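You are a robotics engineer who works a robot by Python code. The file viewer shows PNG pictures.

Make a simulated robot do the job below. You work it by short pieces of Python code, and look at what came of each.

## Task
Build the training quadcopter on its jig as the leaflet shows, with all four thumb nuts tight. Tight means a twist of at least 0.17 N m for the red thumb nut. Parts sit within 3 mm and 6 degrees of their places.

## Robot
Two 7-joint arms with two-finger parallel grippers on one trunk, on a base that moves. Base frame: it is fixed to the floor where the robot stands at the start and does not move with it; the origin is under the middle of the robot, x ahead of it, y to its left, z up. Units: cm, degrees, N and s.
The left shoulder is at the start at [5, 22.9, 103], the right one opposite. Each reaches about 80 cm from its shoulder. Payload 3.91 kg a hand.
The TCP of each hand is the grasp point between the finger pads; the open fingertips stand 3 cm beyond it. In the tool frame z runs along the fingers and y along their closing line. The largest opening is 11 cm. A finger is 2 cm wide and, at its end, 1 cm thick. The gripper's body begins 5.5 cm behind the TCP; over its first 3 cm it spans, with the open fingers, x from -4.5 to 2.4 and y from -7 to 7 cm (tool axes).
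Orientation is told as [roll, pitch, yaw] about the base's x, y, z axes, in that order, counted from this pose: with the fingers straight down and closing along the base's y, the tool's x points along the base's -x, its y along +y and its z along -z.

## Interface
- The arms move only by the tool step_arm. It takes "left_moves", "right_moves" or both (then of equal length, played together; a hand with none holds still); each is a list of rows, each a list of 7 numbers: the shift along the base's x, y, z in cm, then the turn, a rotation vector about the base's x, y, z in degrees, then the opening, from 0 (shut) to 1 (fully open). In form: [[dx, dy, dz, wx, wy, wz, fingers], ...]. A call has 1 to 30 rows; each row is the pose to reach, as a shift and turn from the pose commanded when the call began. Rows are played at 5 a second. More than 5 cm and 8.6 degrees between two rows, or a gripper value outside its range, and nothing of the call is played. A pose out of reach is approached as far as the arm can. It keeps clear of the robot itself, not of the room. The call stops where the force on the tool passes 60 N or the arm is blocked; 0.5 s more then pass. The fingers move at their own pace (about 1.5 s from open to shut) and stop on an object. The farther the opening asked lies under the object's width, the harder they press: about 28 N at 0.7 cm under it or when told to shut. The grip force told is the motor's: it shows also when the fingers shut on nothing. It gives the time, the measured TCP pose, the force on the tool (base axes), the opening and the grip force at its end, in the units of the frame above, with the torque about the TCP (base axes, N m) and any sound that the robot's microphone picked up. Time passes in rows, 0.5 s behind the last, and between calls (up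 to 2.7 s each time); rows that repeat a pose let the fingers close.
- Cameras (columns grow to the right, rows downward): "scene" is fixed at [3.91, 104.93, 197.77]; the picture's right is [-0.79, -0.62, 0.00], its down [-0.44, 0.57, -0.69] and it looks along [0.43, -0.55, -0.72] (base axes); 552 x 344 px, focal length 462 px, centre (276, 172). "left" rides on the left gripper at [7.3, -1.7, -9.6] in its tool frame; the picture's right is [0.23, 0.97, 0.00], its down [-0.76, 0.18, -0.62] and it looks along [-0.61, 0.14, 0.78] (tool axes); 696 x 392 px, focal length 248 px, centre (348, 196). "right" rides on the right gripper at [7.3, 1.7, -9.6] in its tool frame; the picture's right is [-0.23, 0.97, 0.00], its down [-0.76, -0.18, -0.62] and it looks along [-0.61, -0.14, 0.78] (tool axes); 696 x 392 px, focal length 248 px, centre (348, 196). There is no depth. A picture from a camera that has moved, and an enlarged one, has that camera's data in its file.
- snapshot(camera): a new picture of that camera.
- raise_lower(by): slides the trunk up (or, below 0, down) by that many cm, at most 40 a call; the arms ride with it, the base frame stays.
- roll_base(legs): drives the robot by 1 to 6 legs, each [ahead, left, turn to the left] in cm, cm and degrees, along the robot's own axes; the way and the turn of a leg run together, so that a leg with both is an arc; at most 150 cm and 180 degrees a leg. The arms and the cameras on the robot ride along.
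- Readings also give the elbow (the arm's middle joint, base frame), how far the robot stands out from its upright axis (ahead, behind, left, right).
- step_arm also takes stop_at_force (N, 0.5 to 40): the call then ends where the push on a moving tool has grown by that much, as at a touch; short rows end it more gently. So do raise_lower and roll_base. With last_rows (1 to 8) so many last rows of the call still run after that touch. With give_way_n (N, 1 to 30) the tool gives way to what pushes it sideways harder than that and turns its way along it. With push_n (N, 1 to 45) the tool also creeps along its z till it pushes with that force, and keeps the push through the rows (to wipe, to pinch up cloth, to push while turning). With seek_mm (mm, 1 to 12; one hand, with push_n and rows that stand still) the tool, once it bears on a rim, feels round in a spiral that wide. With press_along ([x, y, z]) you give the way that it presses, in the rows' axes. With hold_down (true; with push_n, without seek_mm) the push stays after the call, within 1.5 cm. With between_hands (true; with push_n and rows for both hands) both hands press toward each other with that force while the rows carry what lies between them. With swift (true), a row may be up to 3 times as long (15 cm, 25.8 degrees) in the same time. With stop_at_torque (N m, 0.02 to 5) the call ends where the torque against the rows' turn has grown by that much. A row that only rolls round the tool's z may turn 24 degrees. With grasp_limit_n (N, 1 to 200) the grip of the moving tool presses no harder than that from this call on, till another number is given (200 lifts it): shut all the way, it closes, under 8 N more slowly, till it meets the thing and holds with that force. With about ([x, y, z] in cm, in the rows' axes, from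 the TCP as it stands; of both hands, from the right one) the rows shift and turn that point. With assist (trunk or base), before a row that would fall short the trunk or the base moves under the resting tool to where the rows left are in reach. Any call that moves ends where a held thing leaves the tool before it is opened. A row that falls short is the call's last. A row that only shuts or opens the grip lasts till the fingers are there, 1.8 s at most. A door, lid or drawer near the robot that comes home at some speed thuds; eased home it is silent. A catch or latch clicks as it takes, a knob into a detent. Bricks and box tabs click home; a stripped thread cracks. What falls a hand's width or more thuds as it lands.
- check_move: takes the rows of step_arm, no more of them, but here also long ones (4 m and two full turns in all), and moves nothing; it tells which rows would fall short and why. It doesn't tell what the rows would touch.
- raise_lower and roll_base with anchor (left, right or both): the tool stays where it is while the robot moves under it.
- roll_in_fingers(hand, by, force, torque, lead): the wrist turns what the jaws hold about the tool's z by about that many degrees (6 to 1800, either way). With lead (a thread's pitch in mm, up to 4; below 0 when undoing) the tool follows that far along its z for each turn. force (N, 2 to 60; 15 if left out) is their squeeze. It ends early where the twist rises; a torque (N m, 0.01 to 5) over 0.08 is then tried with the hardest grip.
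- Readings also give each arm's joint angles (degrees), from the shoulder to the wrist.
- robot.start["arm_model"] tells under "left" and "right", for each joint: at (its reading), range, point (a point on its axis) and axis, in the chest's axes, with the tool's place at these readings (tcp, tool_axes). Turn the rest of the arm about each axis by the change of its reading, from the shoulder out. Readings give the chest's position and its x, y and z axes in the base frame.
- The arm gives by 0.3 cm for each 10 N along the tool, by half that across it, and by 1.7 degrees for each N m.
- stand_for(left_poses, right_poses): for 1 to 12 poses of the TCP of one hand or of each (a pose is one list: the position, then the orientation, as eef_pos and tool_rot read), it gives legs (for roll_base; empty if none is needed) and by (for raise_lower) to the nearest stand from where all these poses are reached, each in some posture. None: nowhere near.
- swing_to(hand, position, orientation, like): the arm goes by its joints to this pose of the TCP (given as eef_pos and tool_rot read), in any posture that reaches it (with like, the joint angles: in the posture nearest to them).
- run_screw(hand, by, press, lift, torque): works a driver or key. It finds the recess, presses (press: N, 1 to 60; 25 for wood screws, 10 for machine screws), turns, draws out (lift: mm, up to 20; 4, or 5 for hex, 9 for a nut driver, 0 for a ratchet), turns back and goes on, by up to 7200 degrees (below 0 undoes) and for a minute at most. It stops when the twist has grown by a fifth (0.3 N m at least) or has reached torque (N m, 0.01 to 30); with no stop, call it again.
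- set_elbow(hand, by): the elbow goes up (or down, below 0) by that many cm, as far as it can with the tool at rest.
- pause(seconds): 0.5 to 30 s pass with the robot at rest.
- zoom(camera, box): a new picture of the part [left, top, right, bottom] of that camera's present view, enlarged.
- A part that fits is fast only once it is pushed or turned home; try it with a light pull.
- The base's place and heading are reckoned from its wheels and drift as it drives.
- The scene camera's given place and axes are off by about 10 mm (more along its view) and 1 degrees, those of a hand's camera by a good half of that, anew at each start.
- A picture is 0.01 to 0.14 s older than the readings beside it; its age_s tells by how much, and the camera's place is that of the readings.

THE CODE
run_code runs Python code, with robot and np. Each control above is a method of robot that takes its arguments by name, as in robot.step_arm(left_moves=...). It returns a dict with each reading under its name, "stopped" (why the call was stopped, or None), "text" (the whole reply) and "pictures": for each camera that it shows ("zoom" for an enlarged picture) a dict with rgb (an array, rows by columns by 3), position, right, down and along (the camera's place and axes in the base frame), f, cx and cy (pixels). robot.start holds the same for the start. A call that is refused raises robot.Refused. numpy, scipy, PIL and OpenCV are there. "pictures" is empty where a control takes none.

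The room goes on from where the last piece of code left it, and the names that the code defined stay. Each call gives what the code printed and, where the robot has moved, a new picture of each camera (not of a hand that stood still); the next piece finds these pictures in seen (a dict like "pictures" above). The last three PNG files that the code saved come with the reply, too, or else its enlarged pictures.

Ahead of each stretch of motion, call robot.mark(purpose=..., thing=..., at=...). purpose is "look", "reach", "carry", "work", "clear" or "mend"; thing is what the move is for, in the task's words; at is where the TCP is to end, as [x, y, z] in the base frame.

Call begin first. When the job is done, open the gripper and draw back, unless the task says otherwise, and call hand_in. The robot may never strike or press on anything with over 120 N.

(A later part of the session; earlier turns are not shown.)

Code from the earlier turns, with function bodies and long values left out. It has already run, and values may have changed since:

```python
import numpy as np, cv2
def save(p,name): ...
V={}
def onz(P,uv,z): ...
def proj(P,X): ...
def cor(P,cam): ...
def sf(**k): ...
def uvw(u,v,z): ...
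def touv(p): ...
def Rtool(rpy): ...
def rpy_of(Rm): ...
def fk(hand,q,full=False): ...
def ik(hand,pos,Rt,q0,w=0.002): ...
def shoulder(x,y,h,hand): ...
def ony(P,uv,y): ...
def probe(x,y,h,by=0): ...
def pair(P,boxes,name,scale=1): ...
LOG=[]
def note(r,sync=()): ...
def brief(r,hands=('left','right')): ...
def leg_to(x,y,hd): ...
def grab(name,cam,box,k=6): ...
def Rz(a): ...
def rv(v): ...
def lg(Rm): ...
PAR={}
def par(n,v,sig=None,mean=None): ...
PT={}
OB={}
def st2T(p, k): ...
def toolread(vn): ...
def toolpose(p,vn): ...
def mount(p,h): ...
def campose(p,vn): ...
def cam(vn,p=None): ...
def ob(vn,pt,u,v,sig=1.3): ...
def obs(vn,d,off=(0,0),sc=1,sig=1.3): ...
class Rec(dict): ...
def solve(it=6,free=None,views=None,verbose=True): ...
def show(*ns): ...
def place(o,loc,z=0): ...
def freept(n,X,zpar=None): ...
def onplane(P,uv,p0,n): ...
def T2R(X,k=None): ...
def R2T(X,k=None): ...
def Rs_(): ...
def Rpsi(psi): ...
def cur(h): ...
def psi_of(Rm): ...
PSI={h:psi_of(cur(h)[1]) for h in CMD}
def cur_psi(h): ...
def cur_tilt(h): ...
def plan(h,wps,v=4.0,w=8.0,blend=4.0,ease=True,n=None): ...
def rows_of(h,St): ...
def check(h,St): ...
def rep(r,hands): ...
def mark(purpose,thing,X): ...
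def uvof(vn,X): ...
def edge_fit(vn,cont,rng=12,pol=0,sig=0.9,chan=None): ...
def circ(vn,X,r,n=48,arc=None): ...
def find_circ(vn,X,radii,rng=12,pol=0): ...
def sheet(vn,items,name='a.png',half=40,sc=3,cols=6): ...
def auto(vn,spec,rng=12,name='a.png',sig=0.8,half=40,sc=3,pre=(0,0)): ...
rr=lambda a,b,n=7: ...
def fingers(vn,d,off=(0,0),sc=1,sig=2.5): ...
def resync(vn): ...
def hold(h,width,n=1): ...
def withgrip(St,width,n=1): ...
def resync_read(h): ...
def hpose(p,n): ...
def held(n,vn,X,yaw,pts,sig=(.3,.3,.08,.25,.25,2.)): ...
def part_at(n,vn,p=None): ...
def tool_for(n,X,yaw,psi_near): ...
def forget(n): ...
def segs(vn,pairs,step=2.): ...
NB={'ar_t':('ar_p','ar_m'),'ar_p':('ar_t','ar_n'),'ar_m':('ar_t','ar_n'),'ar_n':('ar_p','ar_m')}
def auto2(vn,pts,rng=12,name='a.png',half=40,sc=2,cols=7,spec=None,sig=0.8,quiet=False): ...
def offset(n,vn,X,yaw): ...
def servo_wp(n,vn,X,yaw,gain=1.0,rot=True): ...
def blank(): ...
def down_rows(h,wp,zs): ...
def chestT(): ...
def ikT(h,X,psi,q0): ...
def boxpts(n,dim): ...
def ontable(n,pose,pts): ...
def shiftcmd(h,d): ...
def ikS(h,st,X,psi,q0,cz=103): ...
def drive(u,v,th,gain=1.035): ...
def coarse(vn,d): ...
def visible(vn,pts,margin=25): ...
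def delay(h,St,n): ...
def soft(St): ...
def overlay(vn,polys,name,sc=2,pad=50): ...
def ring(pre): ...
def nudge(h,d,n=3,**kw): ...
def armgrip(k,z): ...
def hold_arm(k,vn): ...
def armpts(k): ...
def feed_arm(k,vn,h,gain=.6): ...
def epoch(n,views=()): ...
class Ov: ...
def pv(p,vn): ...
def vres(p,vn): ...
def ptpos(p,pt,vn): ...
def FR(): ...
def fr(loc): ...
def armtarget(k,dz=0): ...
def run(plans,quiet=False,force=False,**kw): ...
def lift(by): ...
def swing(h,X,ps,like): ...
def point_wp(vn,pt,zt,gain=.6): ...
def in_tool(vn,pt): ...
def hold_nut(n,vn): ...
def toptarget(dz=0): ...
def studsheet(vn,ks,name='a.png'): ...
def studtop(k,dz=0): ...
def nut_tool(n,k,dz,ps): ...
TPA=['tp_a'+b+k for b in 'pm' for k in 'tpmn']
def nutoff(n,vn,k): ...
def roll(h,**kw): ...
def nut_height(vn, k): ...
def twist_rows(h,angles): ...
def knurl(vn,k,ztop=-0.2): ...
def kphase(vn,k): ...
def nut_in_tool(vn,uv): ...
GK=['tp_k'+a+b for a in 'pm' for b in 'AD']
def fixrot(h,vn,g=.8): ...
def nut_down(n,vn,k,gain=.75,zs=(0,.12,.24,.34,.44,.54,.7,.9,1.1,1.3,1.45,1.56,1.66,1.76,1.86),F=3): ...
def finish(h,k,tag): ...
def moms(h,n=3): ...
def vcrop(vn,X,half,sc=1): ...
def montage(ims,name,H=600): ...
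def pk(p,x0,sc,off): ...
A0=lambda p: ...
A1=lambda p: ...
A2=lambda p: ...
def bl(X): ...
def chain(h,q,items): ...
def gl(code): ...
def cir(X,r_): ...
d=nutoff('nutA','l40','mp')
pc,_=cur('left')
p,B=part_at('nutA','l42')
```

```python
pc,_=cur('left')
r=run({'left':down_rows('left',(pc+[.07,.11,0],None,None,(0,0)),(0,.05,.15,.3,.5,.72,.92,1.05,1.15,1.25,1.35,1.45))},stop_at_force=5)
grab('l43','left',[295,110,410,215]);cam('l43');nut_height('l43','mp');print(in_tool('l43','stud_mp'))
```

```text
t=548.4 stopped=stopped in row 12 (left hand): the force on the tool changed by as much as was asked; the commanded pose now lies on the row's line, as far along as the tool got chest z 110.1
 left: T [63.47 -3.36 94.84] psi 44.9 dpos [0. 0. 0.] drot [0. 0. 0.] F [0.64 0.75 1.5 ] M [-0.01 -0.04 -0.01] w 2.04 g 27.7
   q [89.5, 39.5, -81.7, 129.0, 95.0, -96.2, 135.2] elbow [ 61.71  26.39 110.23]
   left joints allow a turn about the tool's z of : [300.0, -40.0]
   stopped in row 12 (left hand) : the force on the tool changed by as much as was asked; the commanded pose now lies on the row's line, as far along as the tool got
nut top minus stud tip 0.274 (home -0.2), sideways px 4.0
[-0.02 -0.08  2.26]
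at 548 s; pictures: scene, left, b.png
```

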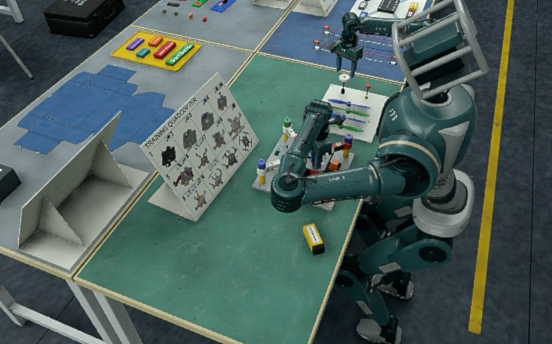

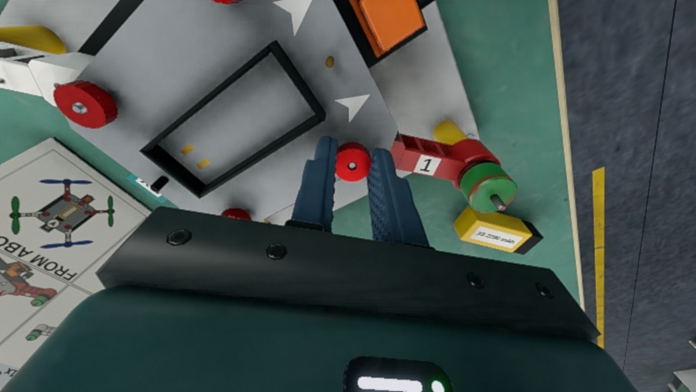

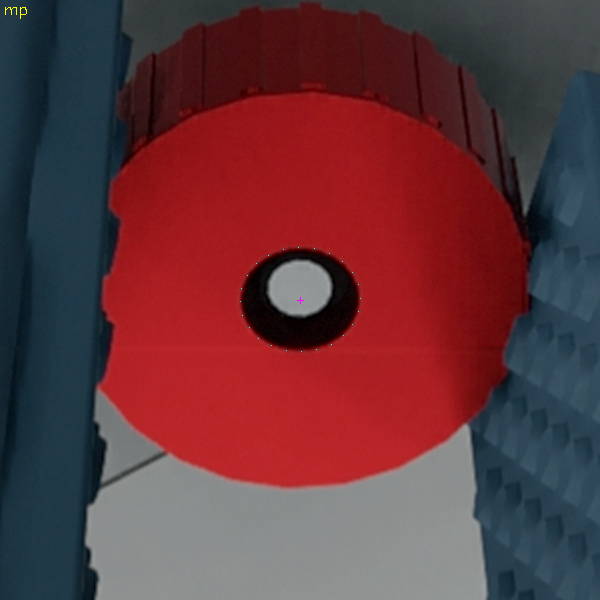

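```python
pc,_=cur('left');mark('work','thumb nut',pc+[.09,.09,-.33])
run({'left':plan('left',[(pc+[.10,.08,0],None,2.9)],n=1)})
r=roll('left',by=1700,force=15,torque=0.27,lead=0.8)
grab('l44','left',[295,110,410,215]);cam('l44');nut_height('l44','mp')
```

```text
t=548.9 stopped=None chest z 110.11
 left: T [63.46 -3.37 94.83] psi 44.9 dpos [-0.11 -0.09 -0.01] drot [-0. -0. -0.] F [-0.29  0.08  0.1 ] M [ 0.01 -0.   -0.01] w 2.86 g 0.1
   q [89.5, 39.5, -81.7, 129.0, 95.0, -96.2, 135.2] elbow [ 61.71  26.39 110.23]
   left joints allow a turn about the tool's z of : [300.0, -40.0]
t=614.5 stopped=None chest z 110.11
 left: T [63.55 -3.28 94.52] psi 124.2 dpos [0. 0. 0.] drot [0. 0. 0.] F [-0.19  0.06 -0.4 ] M [-0.01 -0.01  0.02] w 3.39 g 0.1
   q [72.5, 35.6, -64.7, 128.8, 88.4, -110.3, -145.4] elbow [ 61.59  25.04 103.27]
   left_mean force : [0.35, -0.15, -0.02]
   right_mean force : [0.1, -0.15, -0.01]
   fingers rolled : 1360.0
   strokes : 8
nut top minus stud tip -0.093 (home -0.2), sideways px -9.4
at 615 s; pictures: scene, left, b.png
```

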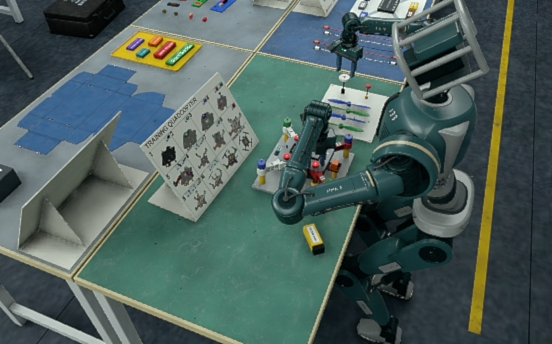

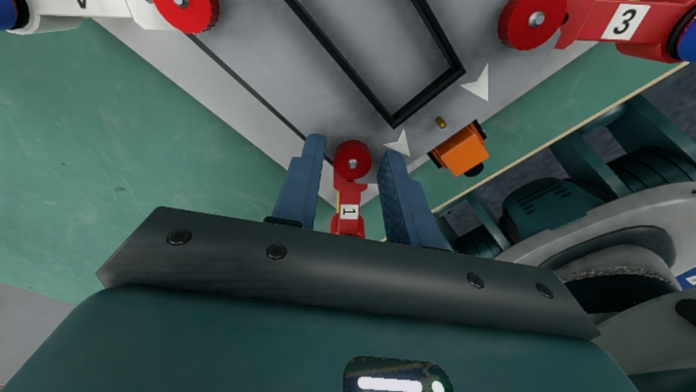

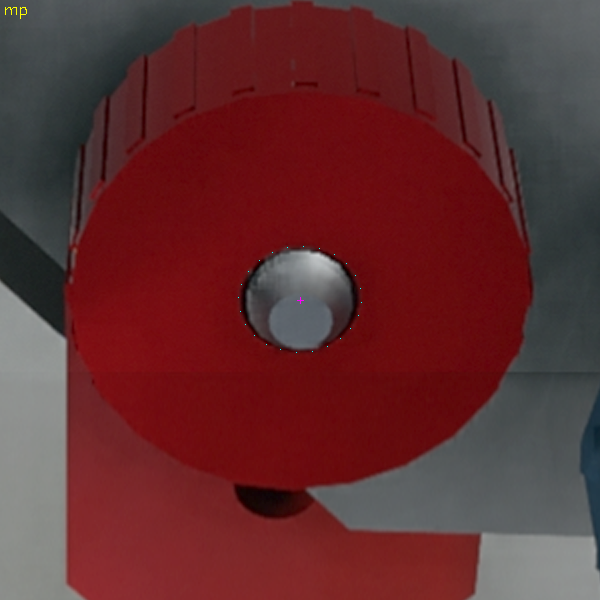

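```python
r=roll('left',by=300,force=15,torque=0.27,lead=0.8)
grab('l45','left',[295,110,410,215]);cam('l45');nut_height('l45','mp');print(kphase('l45','mp'),cur_psi('left'))
```

```text
t=637.3 stopped=it turns too hard, or the strokes slip, at about 0.20 N m chest z 110.11
 left: T [63.59 -3.29 94.49] psi -173.6 dpos [0. 0. 0.] drot [0. 0. 0.] F [ 1.43 -0.1   0.4 ] M [-0.02 -0.   -0.05] w 3.37 g 0.1
   q [71.6, 35.2, -63.8, 128.6, 88.0, -111.1, -83.2] elbow [ 61.82  24.67 102.61]
   left_mean force : [-0.06, -0.05, 0.14]
   right_mean force : [0.05, -0.01, -0.05]
   fingers rolled : 109.0
   strokes : 3
nut top minus stud tip -0.171 (home -0.2), sideways px -7.4
(1.98, np.float64(-173.5)) -173.61152953667744
at 637 s; pictures: scene, left, b.png
```

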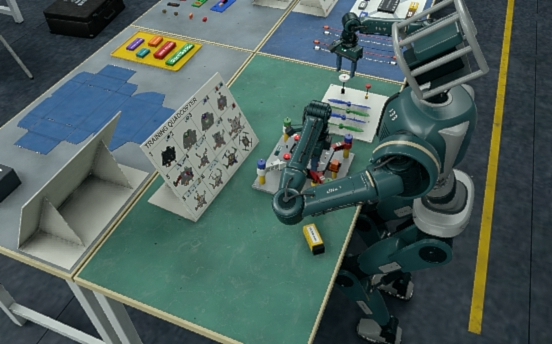

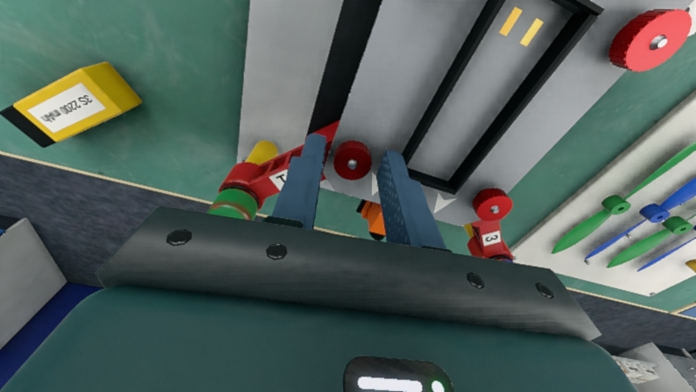

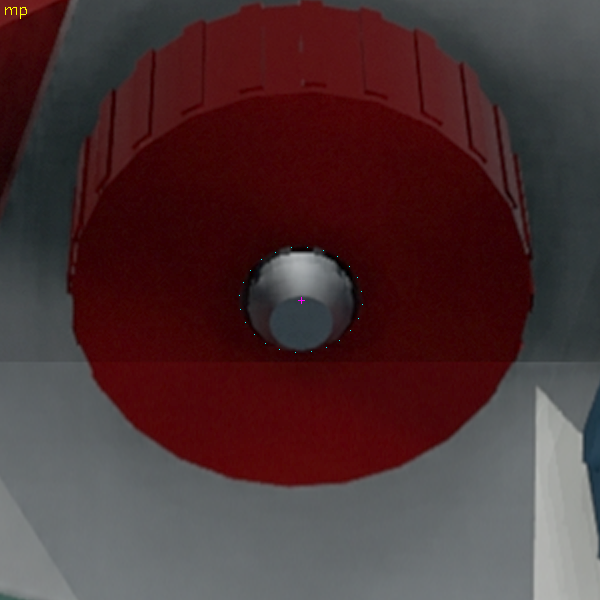

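```python
St=hold('left',0,4);tw=twist_rows('left',np.arange(1,15)*2.);tw[:,6]=0
r=run({'left':np.vstack([St,tw])})
grab('l46','left',[310,115,395,190]);print(kphase('l46','mp'),r['left_moment'],r['left_finger_force'])
save(V['l46']['rgb'],'a.png')
```

```text
t=641.7 stopped=None chest z 110.36
 left: T [63.58 -3.28 94.48] psi 159.0 dpos [-0.01  0.01 -0.01] drot [0.05 0.04 0.6 ] F [ 0.22 -0.69  0.1 ] M [-0.    0.03  0.15] w 2.1 g 27.8
   q [83.0, 38.8, -76.3, 128.7, 92.1, -100.5, -111.0] elbow [ 61.99  26.36 107.77]
   left joints allow a turn about the tool's z of : [60.0, -280.0]
(1.09, np.float64(159.0)) [-0.01, 0.03, 0.15] 27.8
at 642 s; pictures: scene, left, a.png
```

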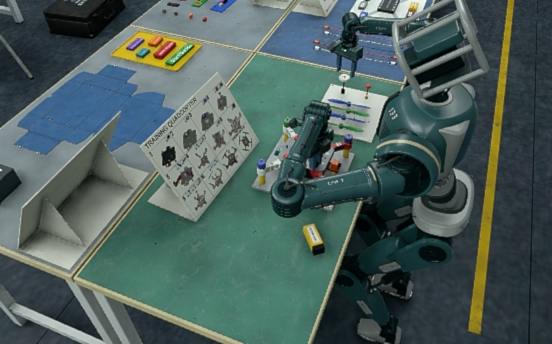

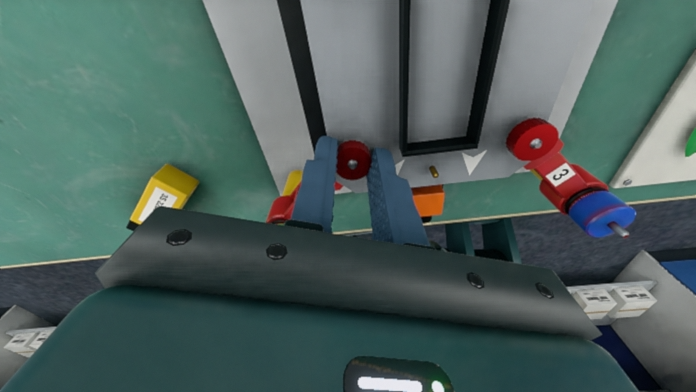

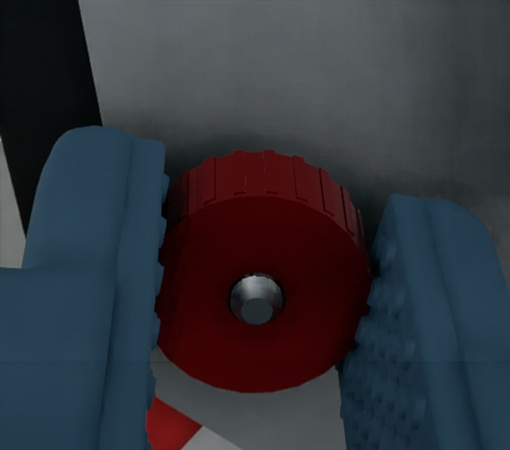

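```python
r=run({'left':twist_rows('left',np.arange(1,6)*2.)})
grab('l47','left',[310,115,395,190]);print(kphase('l47','mp'),r['left_moment'],r['left_finger_force'],r['left_width'])
save(V['l47']['rgb'],'a.png')
```

```text
t=643.0 stopped=None chest z 110.36
 left: T [63.59 -3.32 94.49] psi 149.0 dpos [ 0.   -0.03  0.  ] drot [0.28 0.07 0.6 ] F [-0.39 -3.12 -1.1 ] M [0.05 0.03 0.15] w 2.04 g 27.7
   q [82.9, 38.5, -76.2, 128.6, 92.0, -101.0, -120.7] elbow [ 62.23  26.13 107.64]
   left joints allow a turn about the tool's z of : [50.0, -290.0]
(0.49, np.float64(149.0)) [0.04, 0.04, 0.15] 27.7 2.04
at 643 s; pictures: scene, left, a.png
```

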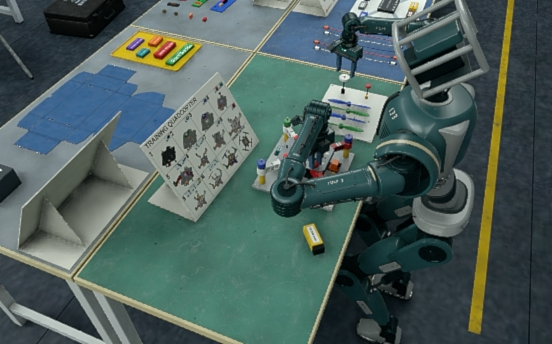

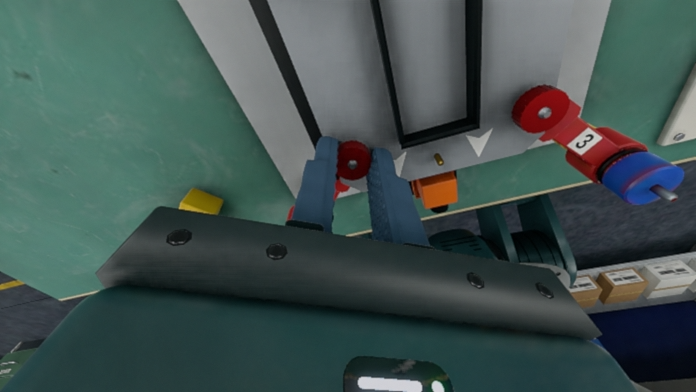

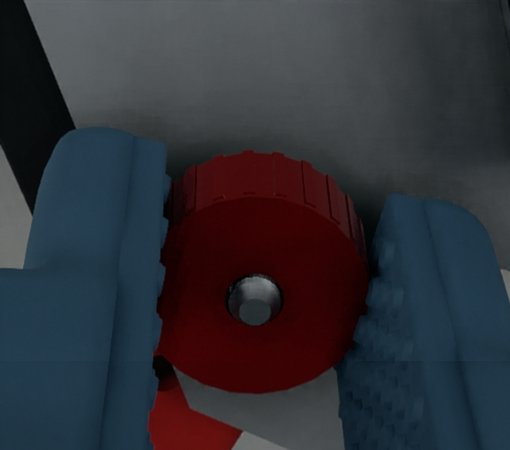

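```python
tw=twist_rows('left',np.arange(1,6)*1.8);tw[:,:3]+=[0,-.02,0]
r=run({'left':tw})
grab('l48','left',[310,115,395,190]);print(kphase('l48','mp'),r['left_moment'],r['left_finger_force'],r['left_width'])
m=[note(robot.pause(seconds=.5)) for i in range(3)];print([(k['left_moment'],k['left_wrist_force']) for k in m])
print('no-load Mz left',np.mean([k['left_moment'][2] for k in LOG[-60:] if k['left_finger_force']<1]),np.std([k['left_moment'][2] for k in LOG[-60:] if k['left_finger_force']<1]))
save(V['l48']['rgb'],'a.png')
```

```text
t=644.2 stopped=None chest z 110.37
 left: T [63.56 -3.28 94.49] psi 140.2 dpos [-0.03  0.03  0.  ] drot [ 0.11 -0.28  0.8 ] F [-1.25 -0.37  2.6 ] M [-0.01  0.08  0.27] w 2.07 g 27.6
   q [82.6, 38.7, -75.9, 128.9, 91.7, -100.9, -129.5] elbow [ 61.79  26.33 108.07]
   left joints allow a turn about the tool's z of : [40.0, -300.0]
(0.4, np.float64(140.2)) [-0.03, 0.07, 0.27] 27.6 2.07
[([-0.02, 0.04, 0.2], [-0.2, 0.0, 2.5]), ([0.0, -0.01, 0.09], [-0.4, -1.4, 3.0]), ([-0.11, 0.01, 0.09], [0.4, 0.4, 2.0])]
no-load Mz left -0.0062499999999999995 0.024119926064010505
at 646 s; pictures: scene, left, a.png
```

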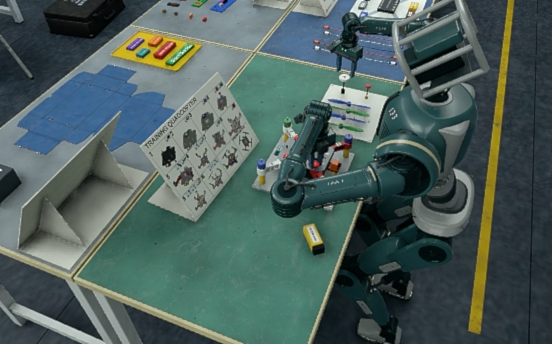

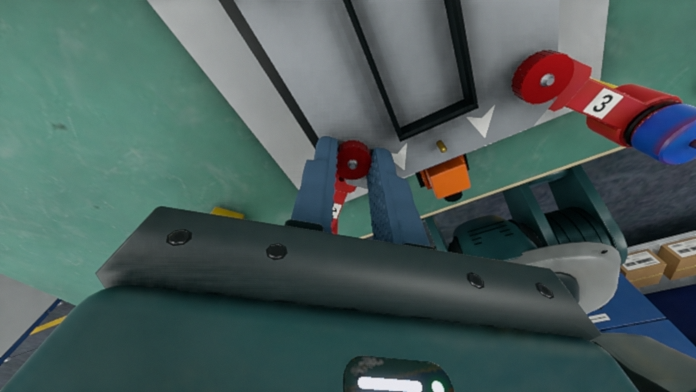

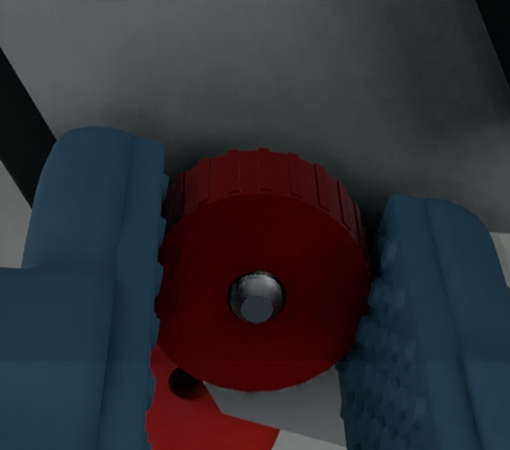

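```python
from scipy.ndimage import map_coordinates
from scipy.optimize import least_squares
_G={}
def gimg(vn):
    key=(vn,id(V[vn]['rgb']))
    if key not in _G:
        if len(_G)>8: _G.clear()
        _G[key]=cv2.GaussianBlur((np.asarray(V[vn]['rgb'])/255.).astype(np.float32)**.6,(0,0),1.0)
    return _G[key]
def edges(vn,uv,nr,rng):
    im=gimg(vn);s=np.arange(-rng,rng+.01,.5);pts=uv[:,None,:]+s[None,:,None]*nr[:,None,:]-.5
    pr=np.stack([map_coordinates(im[...,c],[pts[...,1],pts[...,0]],order=1,mode='nearest') for c in range(3)],-1)
    g=np.linalg.norm(np.gradient(pr,axis=1),axis=-1);gw=g*np.exp(-.5*(s/(rng*.9))**2)
    i=np.clip(gw.argmax(1),1,len(s)-2);j=np.arange(len(uv));a,b,c=g[j,i-1],g[j,i],g[j,i+1]
    o=s[i]+.5*np.clip(.5*(a-c)/np.minimum(a-2*b+c,-1e-9),-1,1)
    H,W=im.shape[:2];ok=(b>.004)&(uv[:,0]>rng)&(uv[:,0]<W-rng)&(uv[:,1]>rng)&(uv[:,1]<H-rng)
    return o,ok
def arc(Q,C,r_,a0,a1,n=24,R_=np.eye(3)):
    """arc of a circle about C (axis R_[:,2]); angle 0 points toward the camera"""
    C=np.asarray(C,float);w=R_.T@(Q['position']-C);b=np.arctan2(w[1],w[0]);t=b+np.radians(np.linspace(a0,a1,n))
    return C+r_*(np.stack([np.cos(t),np.sin(t),0*t],1)@R_.T)
def side(Q,C0,C1,r_,sg,n=10):
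    C0,C1=np.asarray(C0,float),np.asarray(C1,float);ax=(C1-C0)/np.linalg.norm(C1-C0);w=Q['position']-C0;w=w-ax*(w@ax);D=np.linalg.norm(w);w/=D
    e=w*r_/D+sg*np.cross(ax,w)*np.sqrt(1-(r_/D)**2)
    return C0+r_*e+np.linspace(0,1,n)[:,None]*(C1-C0)
def seg(A,B,n=12,m=.1): return np.asarray(A,float)+np.linspace(m,1-m,n)[:,None]*(np.asarray(B,float)-np.asarray(A,float))
def cfit(model,x0,views,rngs=(10,5,3),sig=None,name='a.png',sc=2,H=600):
    """model(x,vn,Q)-> list of 3D polylines; fits x to image edges"""
    x=np.array(x0,float);Qs={vn:cam(vn) for vn in views}
    P2=lambda x,vn:[proj(Qs[vn],pl) for pl in model(x,vn,Qs[vn])]
    for rng in rngs:
        T={}
        for vn in views:
            us=P2(x,vn);tg=np.vstack([np.gradient(u,axis=0) for u in us]);tg/=np.linalg.norm(tg,axis=1)[:,None];nr=tg[:,::-1]*[1,-1];uv=np.vstack(us)
            o,ok=edges(vn,uv,nr,rng);T[vn]=(uv+o[:,None]*nr,nr,ok)
        def res(x):
            r_=[(((np.vstack(P2(x,vn))-T[vn][0])*T[vn][1]).sum(1))[T[vn][2]] for vn in views]
            if sig is not None: r_.append((x-np.array(x0))/np.array(sig))
            return np.concatenate(r_)
        s=least_squares(res,x,loss='soft_l1',f_scale=.7,diff_step=None,x_scale=1);x=s.x
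    print('fit',np.round(x,3).tolist(),'median px %.2f'%np.median(np.abs(s.fun)),'n',len(s.fun))
    if name:
        ims=[]
        for vn in views:
            uv=np.vstack(P2(x,vn));im=np.asarray(V[vn]['rgb']);l,t=np.maximum(uv.min(0)-25,0).astype(int);r_,b=np.minimum(uv.max(0)+25,im.shape[1::-1]).astype(int)
            k=min(H/(b-t),H*1.3/(r_-l));c=cv2.resize((255*(im[t:b,l:r_]/255.)**.6).astype(np.uint8),None,fx=k,fy=k,interpolation=cv2.INTER_CUBIC)
            for q in ((uv-[l,t])*k-.5).round().astype(int): cv2.circle(c,(int(q[0]),int(q[1])),1,(0,255,255),-1)
            cv2.putText(c,vn,(3,14),0,.5,(255,255,0));ims.append(np.pad(c[:H],((0,H-min(H,c.shape[0])),(0,4),(0,0))))
        save(np.hstack(ims),name)
    return x
# anchor r50 on the tray
print([k for k in PT if k.startswith('tb_') or k.startswith('prop')])
auto2('r50',['prop3','prop4']+[k for k in PT if k.startswith('tb_')],rng=15,name='b.png',half=50,sc=2);solve(3)
def pin_model(x,vn,Q):
    p_=pv(PAR,vn);F=p_['frame'];B=place(F,(x[0],x[1],0),90.9);T_=B+[0,0,x[2]]
    return [side(Q,B+[0,0,.05],T_-[0,0,.2],x[3],1),side(Q,B+[0,0,.05],T_-[0,0,.2],x[3],-1),arc(Q,B,x[3],-70,70,10),arc(Q,T_,x[4],130,230,8)]
print(PT['tp_g'](PAR)-fr((0,0,0)),PT['tp_n'](PAR)-fr((0,0,0)),PT['tp_apt'](PAR))
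xg=cfit(pin_model,[6.8,0,1.2,.25,.2],['r44','r45','l38','l42'],sig=[.3,.3,.3,.1,.1],H=300)
```

```text
['tb_mp', 'tb_pp', 'tb_pm', 'prop1', 'prop2', 'prop3', 'prop4']
prop3 r0.28 s8 [4.1,-1.0] | prop4 r0.28 s9 [3.6,-3.3] | tb_mp outside | tb_pp outside | tb_pm r0.42 s8 [-3.1,-9.5]
l40 13 rms 0.20 []
l42 14 rms 0.19 []
r50 3 rms 0.34 []
[6.8  0.03 4.08] [-6.78  0.04  3.88] [60.9  -5.87 90.92]
fit [6.841, 0.028, 1.102, 0.29, 0.29] median px 0.37 n 157
at 646 s; pictures: b.png, a.png
```

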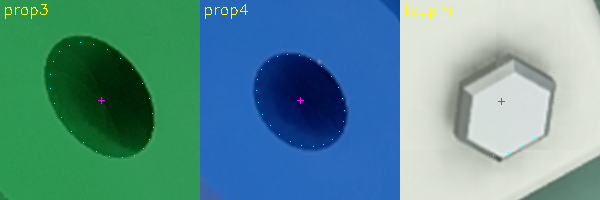

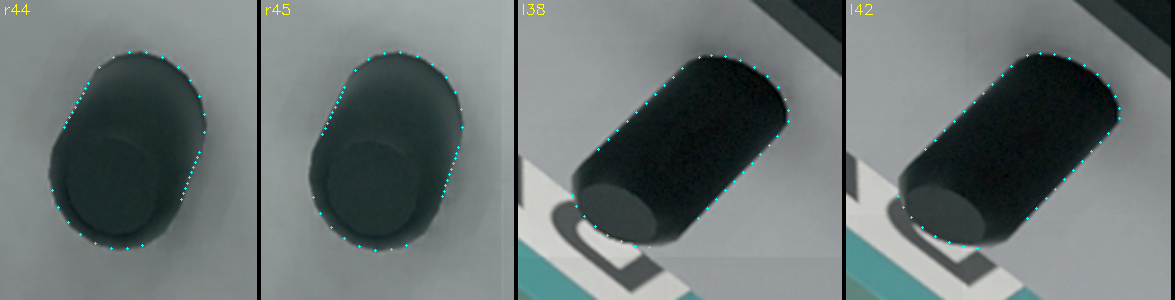

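```python
Q=cam('r50')
print([onz(Q,np.array(p_)*2,90.55).round(2) for p_ in [(756,527),(692,452),(776,434),(740,465)]])
def gps_lines(Q,O,R_,g,parts='bdrA'):
    rb,hb,rd,H,at,aw,ay,an=g;z=R_[:,2];L=[]
    if 'b' in parts: L+=[arc(Q,O,rb,-75,75,20,R_),side(Q,O+z*.1,O+z*(hb-.2),rb,1),side(Q,O+z*.1,O+z*(hb-.2),rb,-1)]
    if 'B' in parts: L+=[arc(Q,O+z*hb,rb,110,140,5,R_),arc(Q,O+z*hb,rb,-140,-110,5,R_)]
    if 'd' in parts: L+=[arc(Q,O+z*(H-.12),rd-.03,110,250,24,R_)]
    if 'A' in parts:
        t,p_,m_,n_=[O+R_@np.array([a,b,H]) for a,b in((at,0),(aw,ay),(aw,-ay),(an,0))]
        L+=[seg(t,p_),seg(t,m_),seg(p_,n_,8,.2),seg(m_,n_,8,.2)]
    return L
def gps_model(x,vn,Q): return gps_lines(Q,x[:3],Rz(x[3]),x[4:],{'r50':'bBdA','r22':'bBdA','r0':'bB'}[vn])
x=cfit(gps_model,[69.4,-56.5,82.8,-110,.8,1.75,2.0,7.75,1.3,-.9,.9,-.4],['r50','r22','r0'],rngs=(16,10,5,3),H=500)
GPSX=x
```

```text
[array([ 68.88, -57.68,  90.55]), array([ 68.75, -55.25,  90.55]), array([ 70.52, -55.87,  90.55]), array([ 69.46, -56.09,  90.55])]
fit [69.344, -56.465, 82.805, -109.675, 0.893, 1.773, 2.129, 8.003, 1.122, -1.093, 0.929, -0.541] median px 0.48 n 270
at 646 s; pictures: a.png
```

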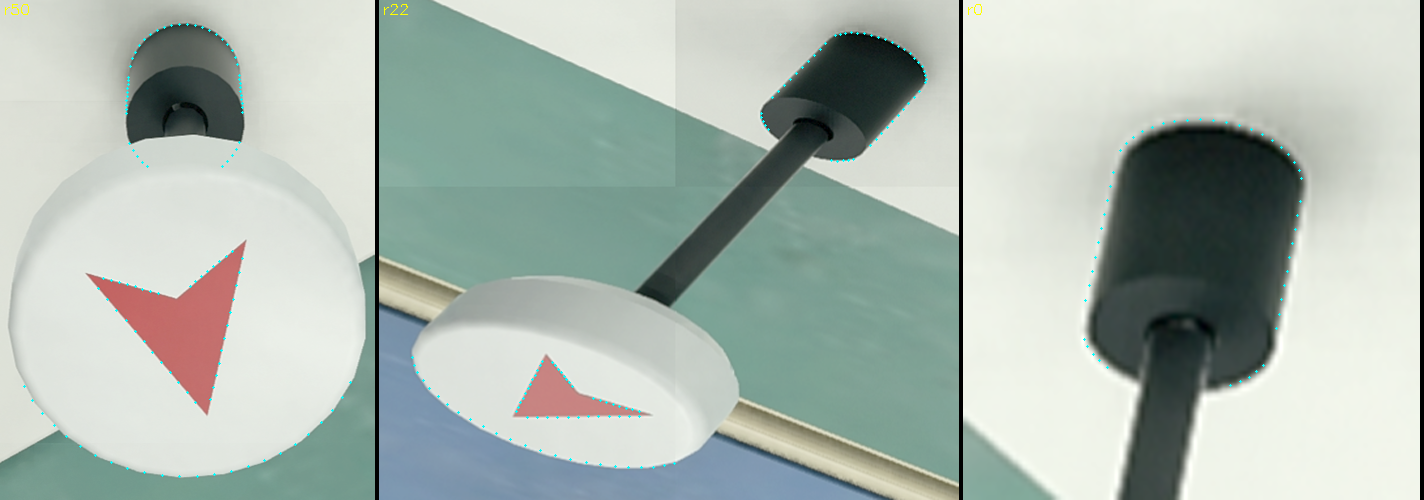

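```python
def ant_lines(Q,O,R_,g,parts='bBc'):
    rb,hb,rc,h0,H=g;z=R_[:,2];L=[]
    if 'b' in parts: L+=[arc(Q,O,rb,-75,75,20,R_),side(Q,O+z*.1,O+z*(hb-.2),rb,1),side(Q,O+z*.1,O+z*(hb-.2),rb,-1)]
    if 'B' in parts: L+=[arc(Q,O+z*hb,rb,100,135,5,R_),arc(Q,O+z*hb,rb,-135,-100,5,R_)]
    if 'c' in parts: L+=[arc(Q,O+z*h0,rc-.03,20,70,8,R_),arc(Q,O+z*h0,rc-.03,-70,-20,8,R_),arc(Q,O+z*H,rc-.1,130,230,14,R_),side(Q,O+z*(h0+.15),O+z*(H-.3),rc,1,5),side(Q,O+z*(h0+.15),O+z*(H-.3),rc,-1,5)]
    return L
x=cfit(lambda x,vn,Q:ant_lines(Q,x[:3],np.eye(3),x[3:]),[59.35,-56.47,82.8,.65,1.6,1.15,5.4,6.5],['r50','r40','r22'],rngs=(14,8,5,3),H=420)
ANTX=x
def tray_model(x,vn,Q):
    F=pv(PAR,vn)['frame'];f=lambda a,b,z:place(F,(x[5]+a,x[6]+b,z),90.91);c=Rz(-F[2])@(Q['position']-f(0,0,0));L=[]
    ox,oy,ix,iy,h=x[:5]
    for s_ in(1,-1):
        L.append(seg(f(-4,s_*oy,0 if s_*c[1]>oy else h),f(4,s_*oy,0 if s_*c[1]>oy else h),14));L.append(seg(f(s_*ox,-1.6,0 if s_*c[0]>ox else h),f(s_*ox,1.6,0 if s_*c[0]>ox else h),10))
        L.append(seg(f(-3.5,s_*iy,h if s_*c[1]>iy else 0),f(3.5,s_*iy,h if s_*c[1]>iy else 0),14));L.append(seg(f(s_*ix,-1.0,h if s_*c[0]>ix else 0),f(s_*ix,1.0,h if s_*c[0]>ix else 0),10))
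    return L
TRX=cfit(tray_model,[5.08,2.1,4.78,1.8,1.1,0,0],['r45','l42'],rngs=(10,5,3),name='b.png',H=700)
```

```text
fit [59.311, -56.523, 82.78, 0.641, 1.603, 1.096, 5.591, 6.54] median px 0.35 n 253
fit [5.107, 2.1, 4.842, 1.811, 1.082, 0.03, 0.035] median px 0.48 n 192
at 646 s; pictures: a.png, b.png
```

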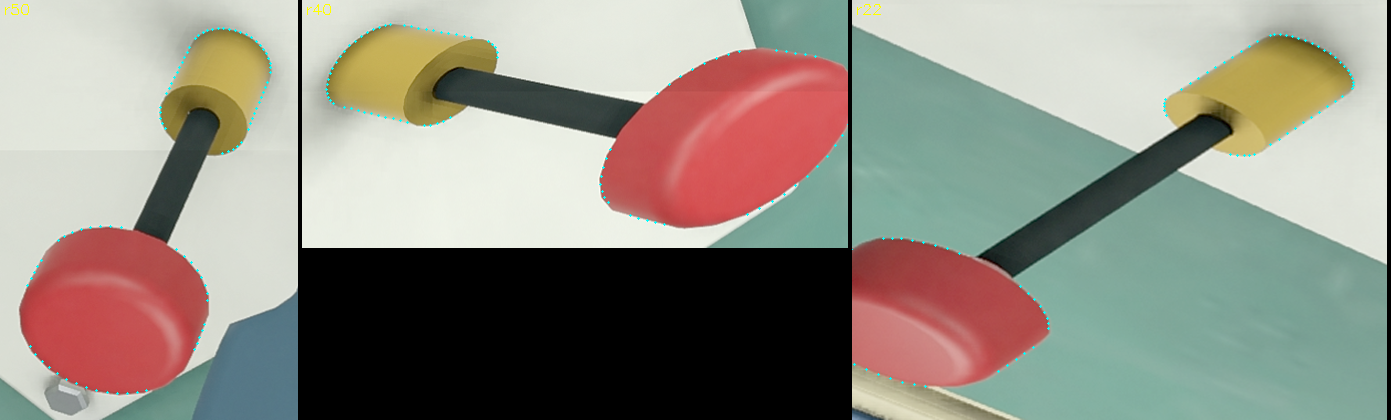

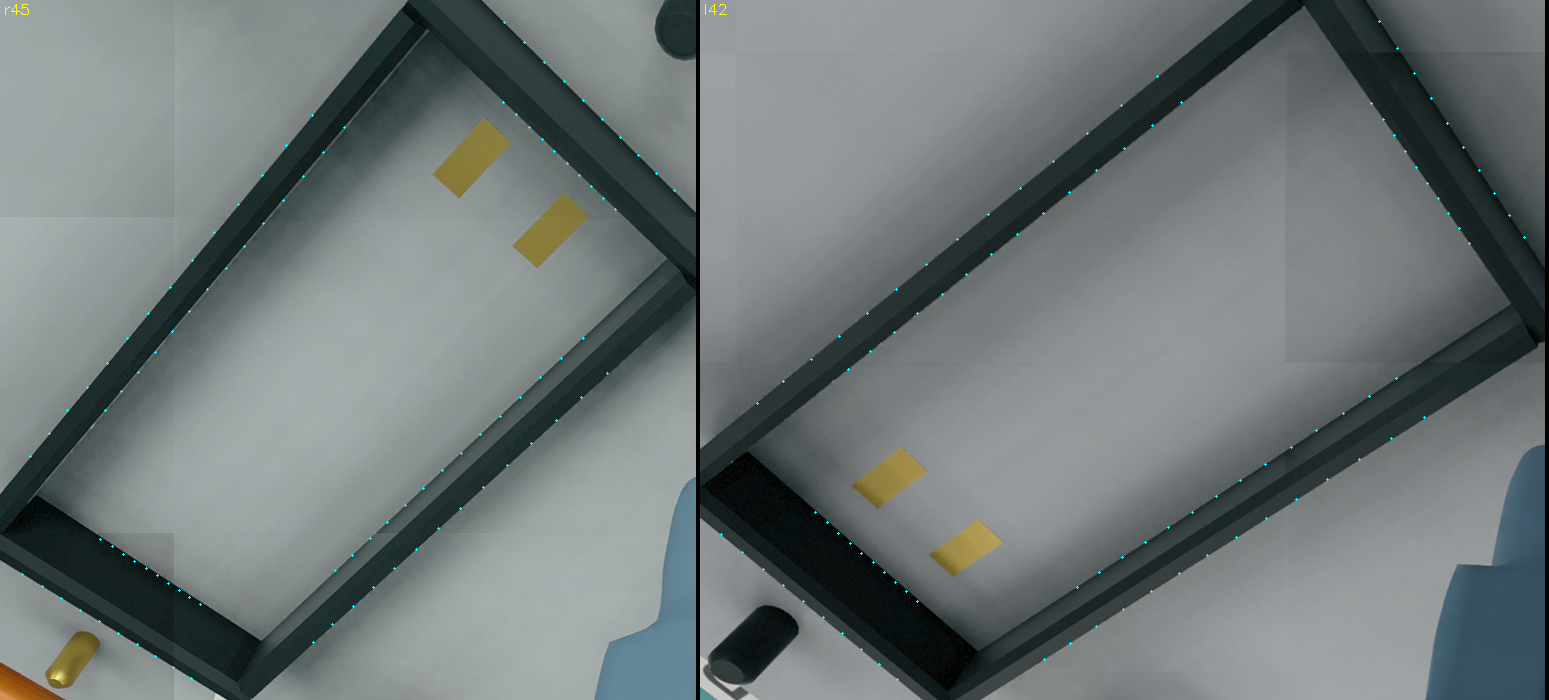

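```python
par('gps',[GPSX[0],GPSX[1],GPSX[3]],[.3,.3,3]);GH=8.0;ZG=82.8
GPS={'t':(1.12,0,GH),'p':(-1.095,.93,GH),'m':(-1.095,-.93,GH),'n':(-.545,0,GH),'c':(0,0,GH),'o':(0,0,0)}
for k,f in GPS.items(): PT['gps_'+k]=lambda p,f=f:place(p['gps'],f,ZG)
for pre in('gps_','T:gps_'):
    for k,nb in {'t':'pm','p':'tn','m':'tn','n':'pm'}.items(): NB[pre+k]=[pre+j for j in nb]
G4=['gps_t','gps_p','gps_m','gps_n']
auto2('r50',G4,rng=8,name=None);solve(3,verbose=0);print(in_tool('r50','gps_c'),PAR['gps'])
wr=point_wp('r50','gps_c',ZG+GH+.2,gain=.7);print(wr)
Sr=plan('right',[(wr,)],v=1.0)
mark('clear','thumb nut',cur('left')[0]+[0,0,5])
run({'left':hold('left',3.4,1)},quiet=True)
p,_=cur('left');ps0=cur_psi('left');print(ps0)
if ps0>0: PSI['left']-=360;ps0=cur_psi('left')
XL=np.array([64.1,11.9,93.])
Sl=plan('left',[(p+[0,0,4.5],ps0,3.6),([64.2,9,99],-95,5.2),(XL,-59.2,5.2)],v=3.5,w=8.4,blend=2.5)
print(len(Sl),check('left',Sl),check('right',Sr))
assert 'every row' in check('right',Sr) and 'every row' in check('left',Sl)
mark('reach','GPS mast',wr)
run({'right':Sr,'left':Sl})
grab('r51','right',[270,60,440,260]);auto2('r51',G4,rng=25,name='a.png');solve(3,verbose=0);print(in_tool('r51','gps_c'))
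```

```text
gps_t r0.00 s19 [0.1,0.5] | gps_p r0.00 s19 [-0.1,1.0] | gps_m r0.00 s20 [0.1,0.6] | gps_n r0.00 s20 [0.4,0.7]
[ 0.22 -0.03  4.36] [  69.34  -56.48 -109.69]
[ 69.43 -56.42  91.03]
-220.64810597308696
22 every row is in reach every row is in reach
t=651.1 stopped=None chest z 110.22
 right: T [ 69.46 -56.43  90.88] psi -110.2 dpos [ 0.03 -0.01 -0.15] drot [ 0.   -0.13 -0.26] F [ 1.04  0.01 -0.1 ] M [ 0.    0.   -0.01] w 5.59 g 0.0
   q [79.0, 82.1, -78.6, 109.1, -91.4, 91.4, -43.5] elbow [ 41.73 -67.9  108.96]
 left: T [64.17 11.95 92.89] psi -59.1 dpos [ 0.07  0.05 -0.11] drot [-0.06 -0.1   0.06] F [0.8 0.6 0.6] M [0.04 0.02 0.  ] w 5.09 g 0.0
   q [88.3, 72.0, -84.2, 132.6, 92.8, -93.5, 2.1] elbow [ 48.02  37.28 110.14]
   left joints allow a turn about the tool's z of : [170.0, -170.0]
   right joints allow a turn about the tool's z of : [210.0, -120.0]
gps_t r0.00 s21 [4.6,-4.4] | gps_p r0.00 s21 [4.6,-4.0] | gps_m r0.00 s22 [5.0,-4.5] | gps_n r0.00 s22 [5.2,-4.4]
[ 0.02 -0.02  0.06]
at 651 s; pictures: scene, right, left, a.png
```

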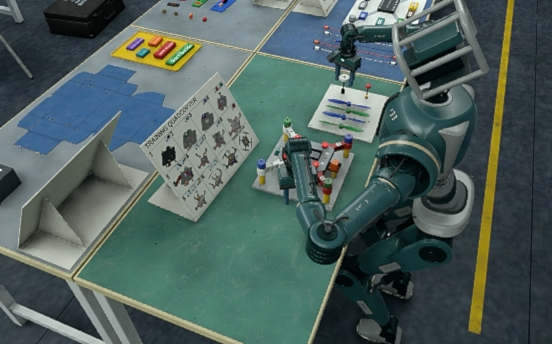

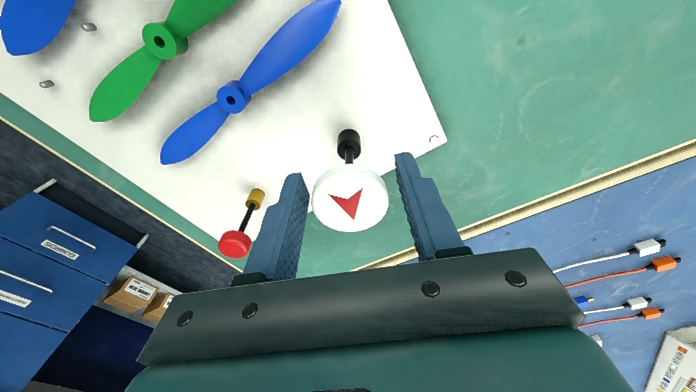

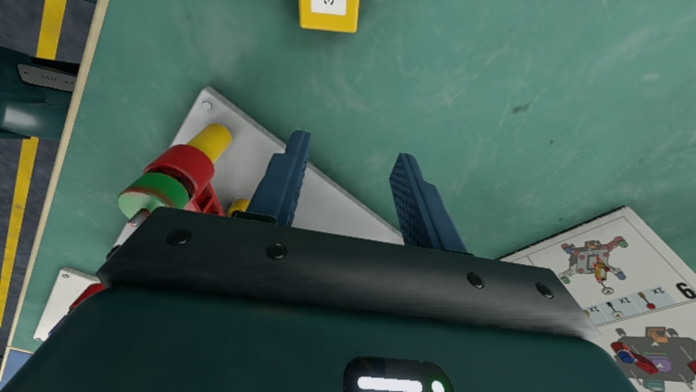

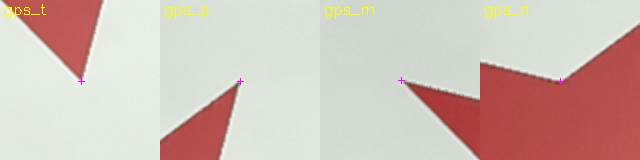

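```python
P=grab('l49L','left',[490,200,696,392]);save(np.ascontiguousarray(P['rgb'][::-1,::-1]),'b.png')
run({'right':hold('right',3.5,3)})
p,_=cur('right');mark('carry','GPS mast',[70,-50,104])
r=run({'right':down_rows('right',(p,),(-.15,-.4,-.8,-1.3,-1.8))},stop_at_force=12)
grab('r52','right',[270,60,440,260]);save(V['r52']['rgb'],'a.png')
```

```text
t=652.2 stopped=None chest z 110.22
 right: T [ 69.45 -56.43  90.88] psi -110.3 dpos [ 0.03 -0.01 -0.15] drot [ 0.   -0.13 -0.26] F [-0.33 -0.42  0.1 ] M [-0.   -0.01  0.06] w 4.03 g 22.1
   q [79.0, 82.1, -78.6, 109.1, -91.4, 91.4, -43.5] elbow [ 41.72 -67.9  108.96]
   left_mean force : [-0.26, -0.19, 0.1]
   right_mean force : [-0.11, 0.25, 0.09]
   right joints allow a turn about the tool's z of : [210.0, -120.0]
t=653.7 stopped=None chest z 110.22
 right: T [ 69.33 -56.61  92.73] psi -110.3 dpos [-0.09 -0.2  -0.1 ] drot [ 0.   -0.13 -0.26] F [ 1.1  0.2 -0.4] M [-0.02  0.01  0.01] w 4.03 g 21.5
   q [80.5, 82.3, -76.9, 109.1, -90.1, 94.4, -43.8] elbow [ 41.67 -67.41 109.65]
   right joints allow a turn about the tool's z of : [210.0, -120.0]
at 654 s; pictures: scene, right, b.png, a.png
```

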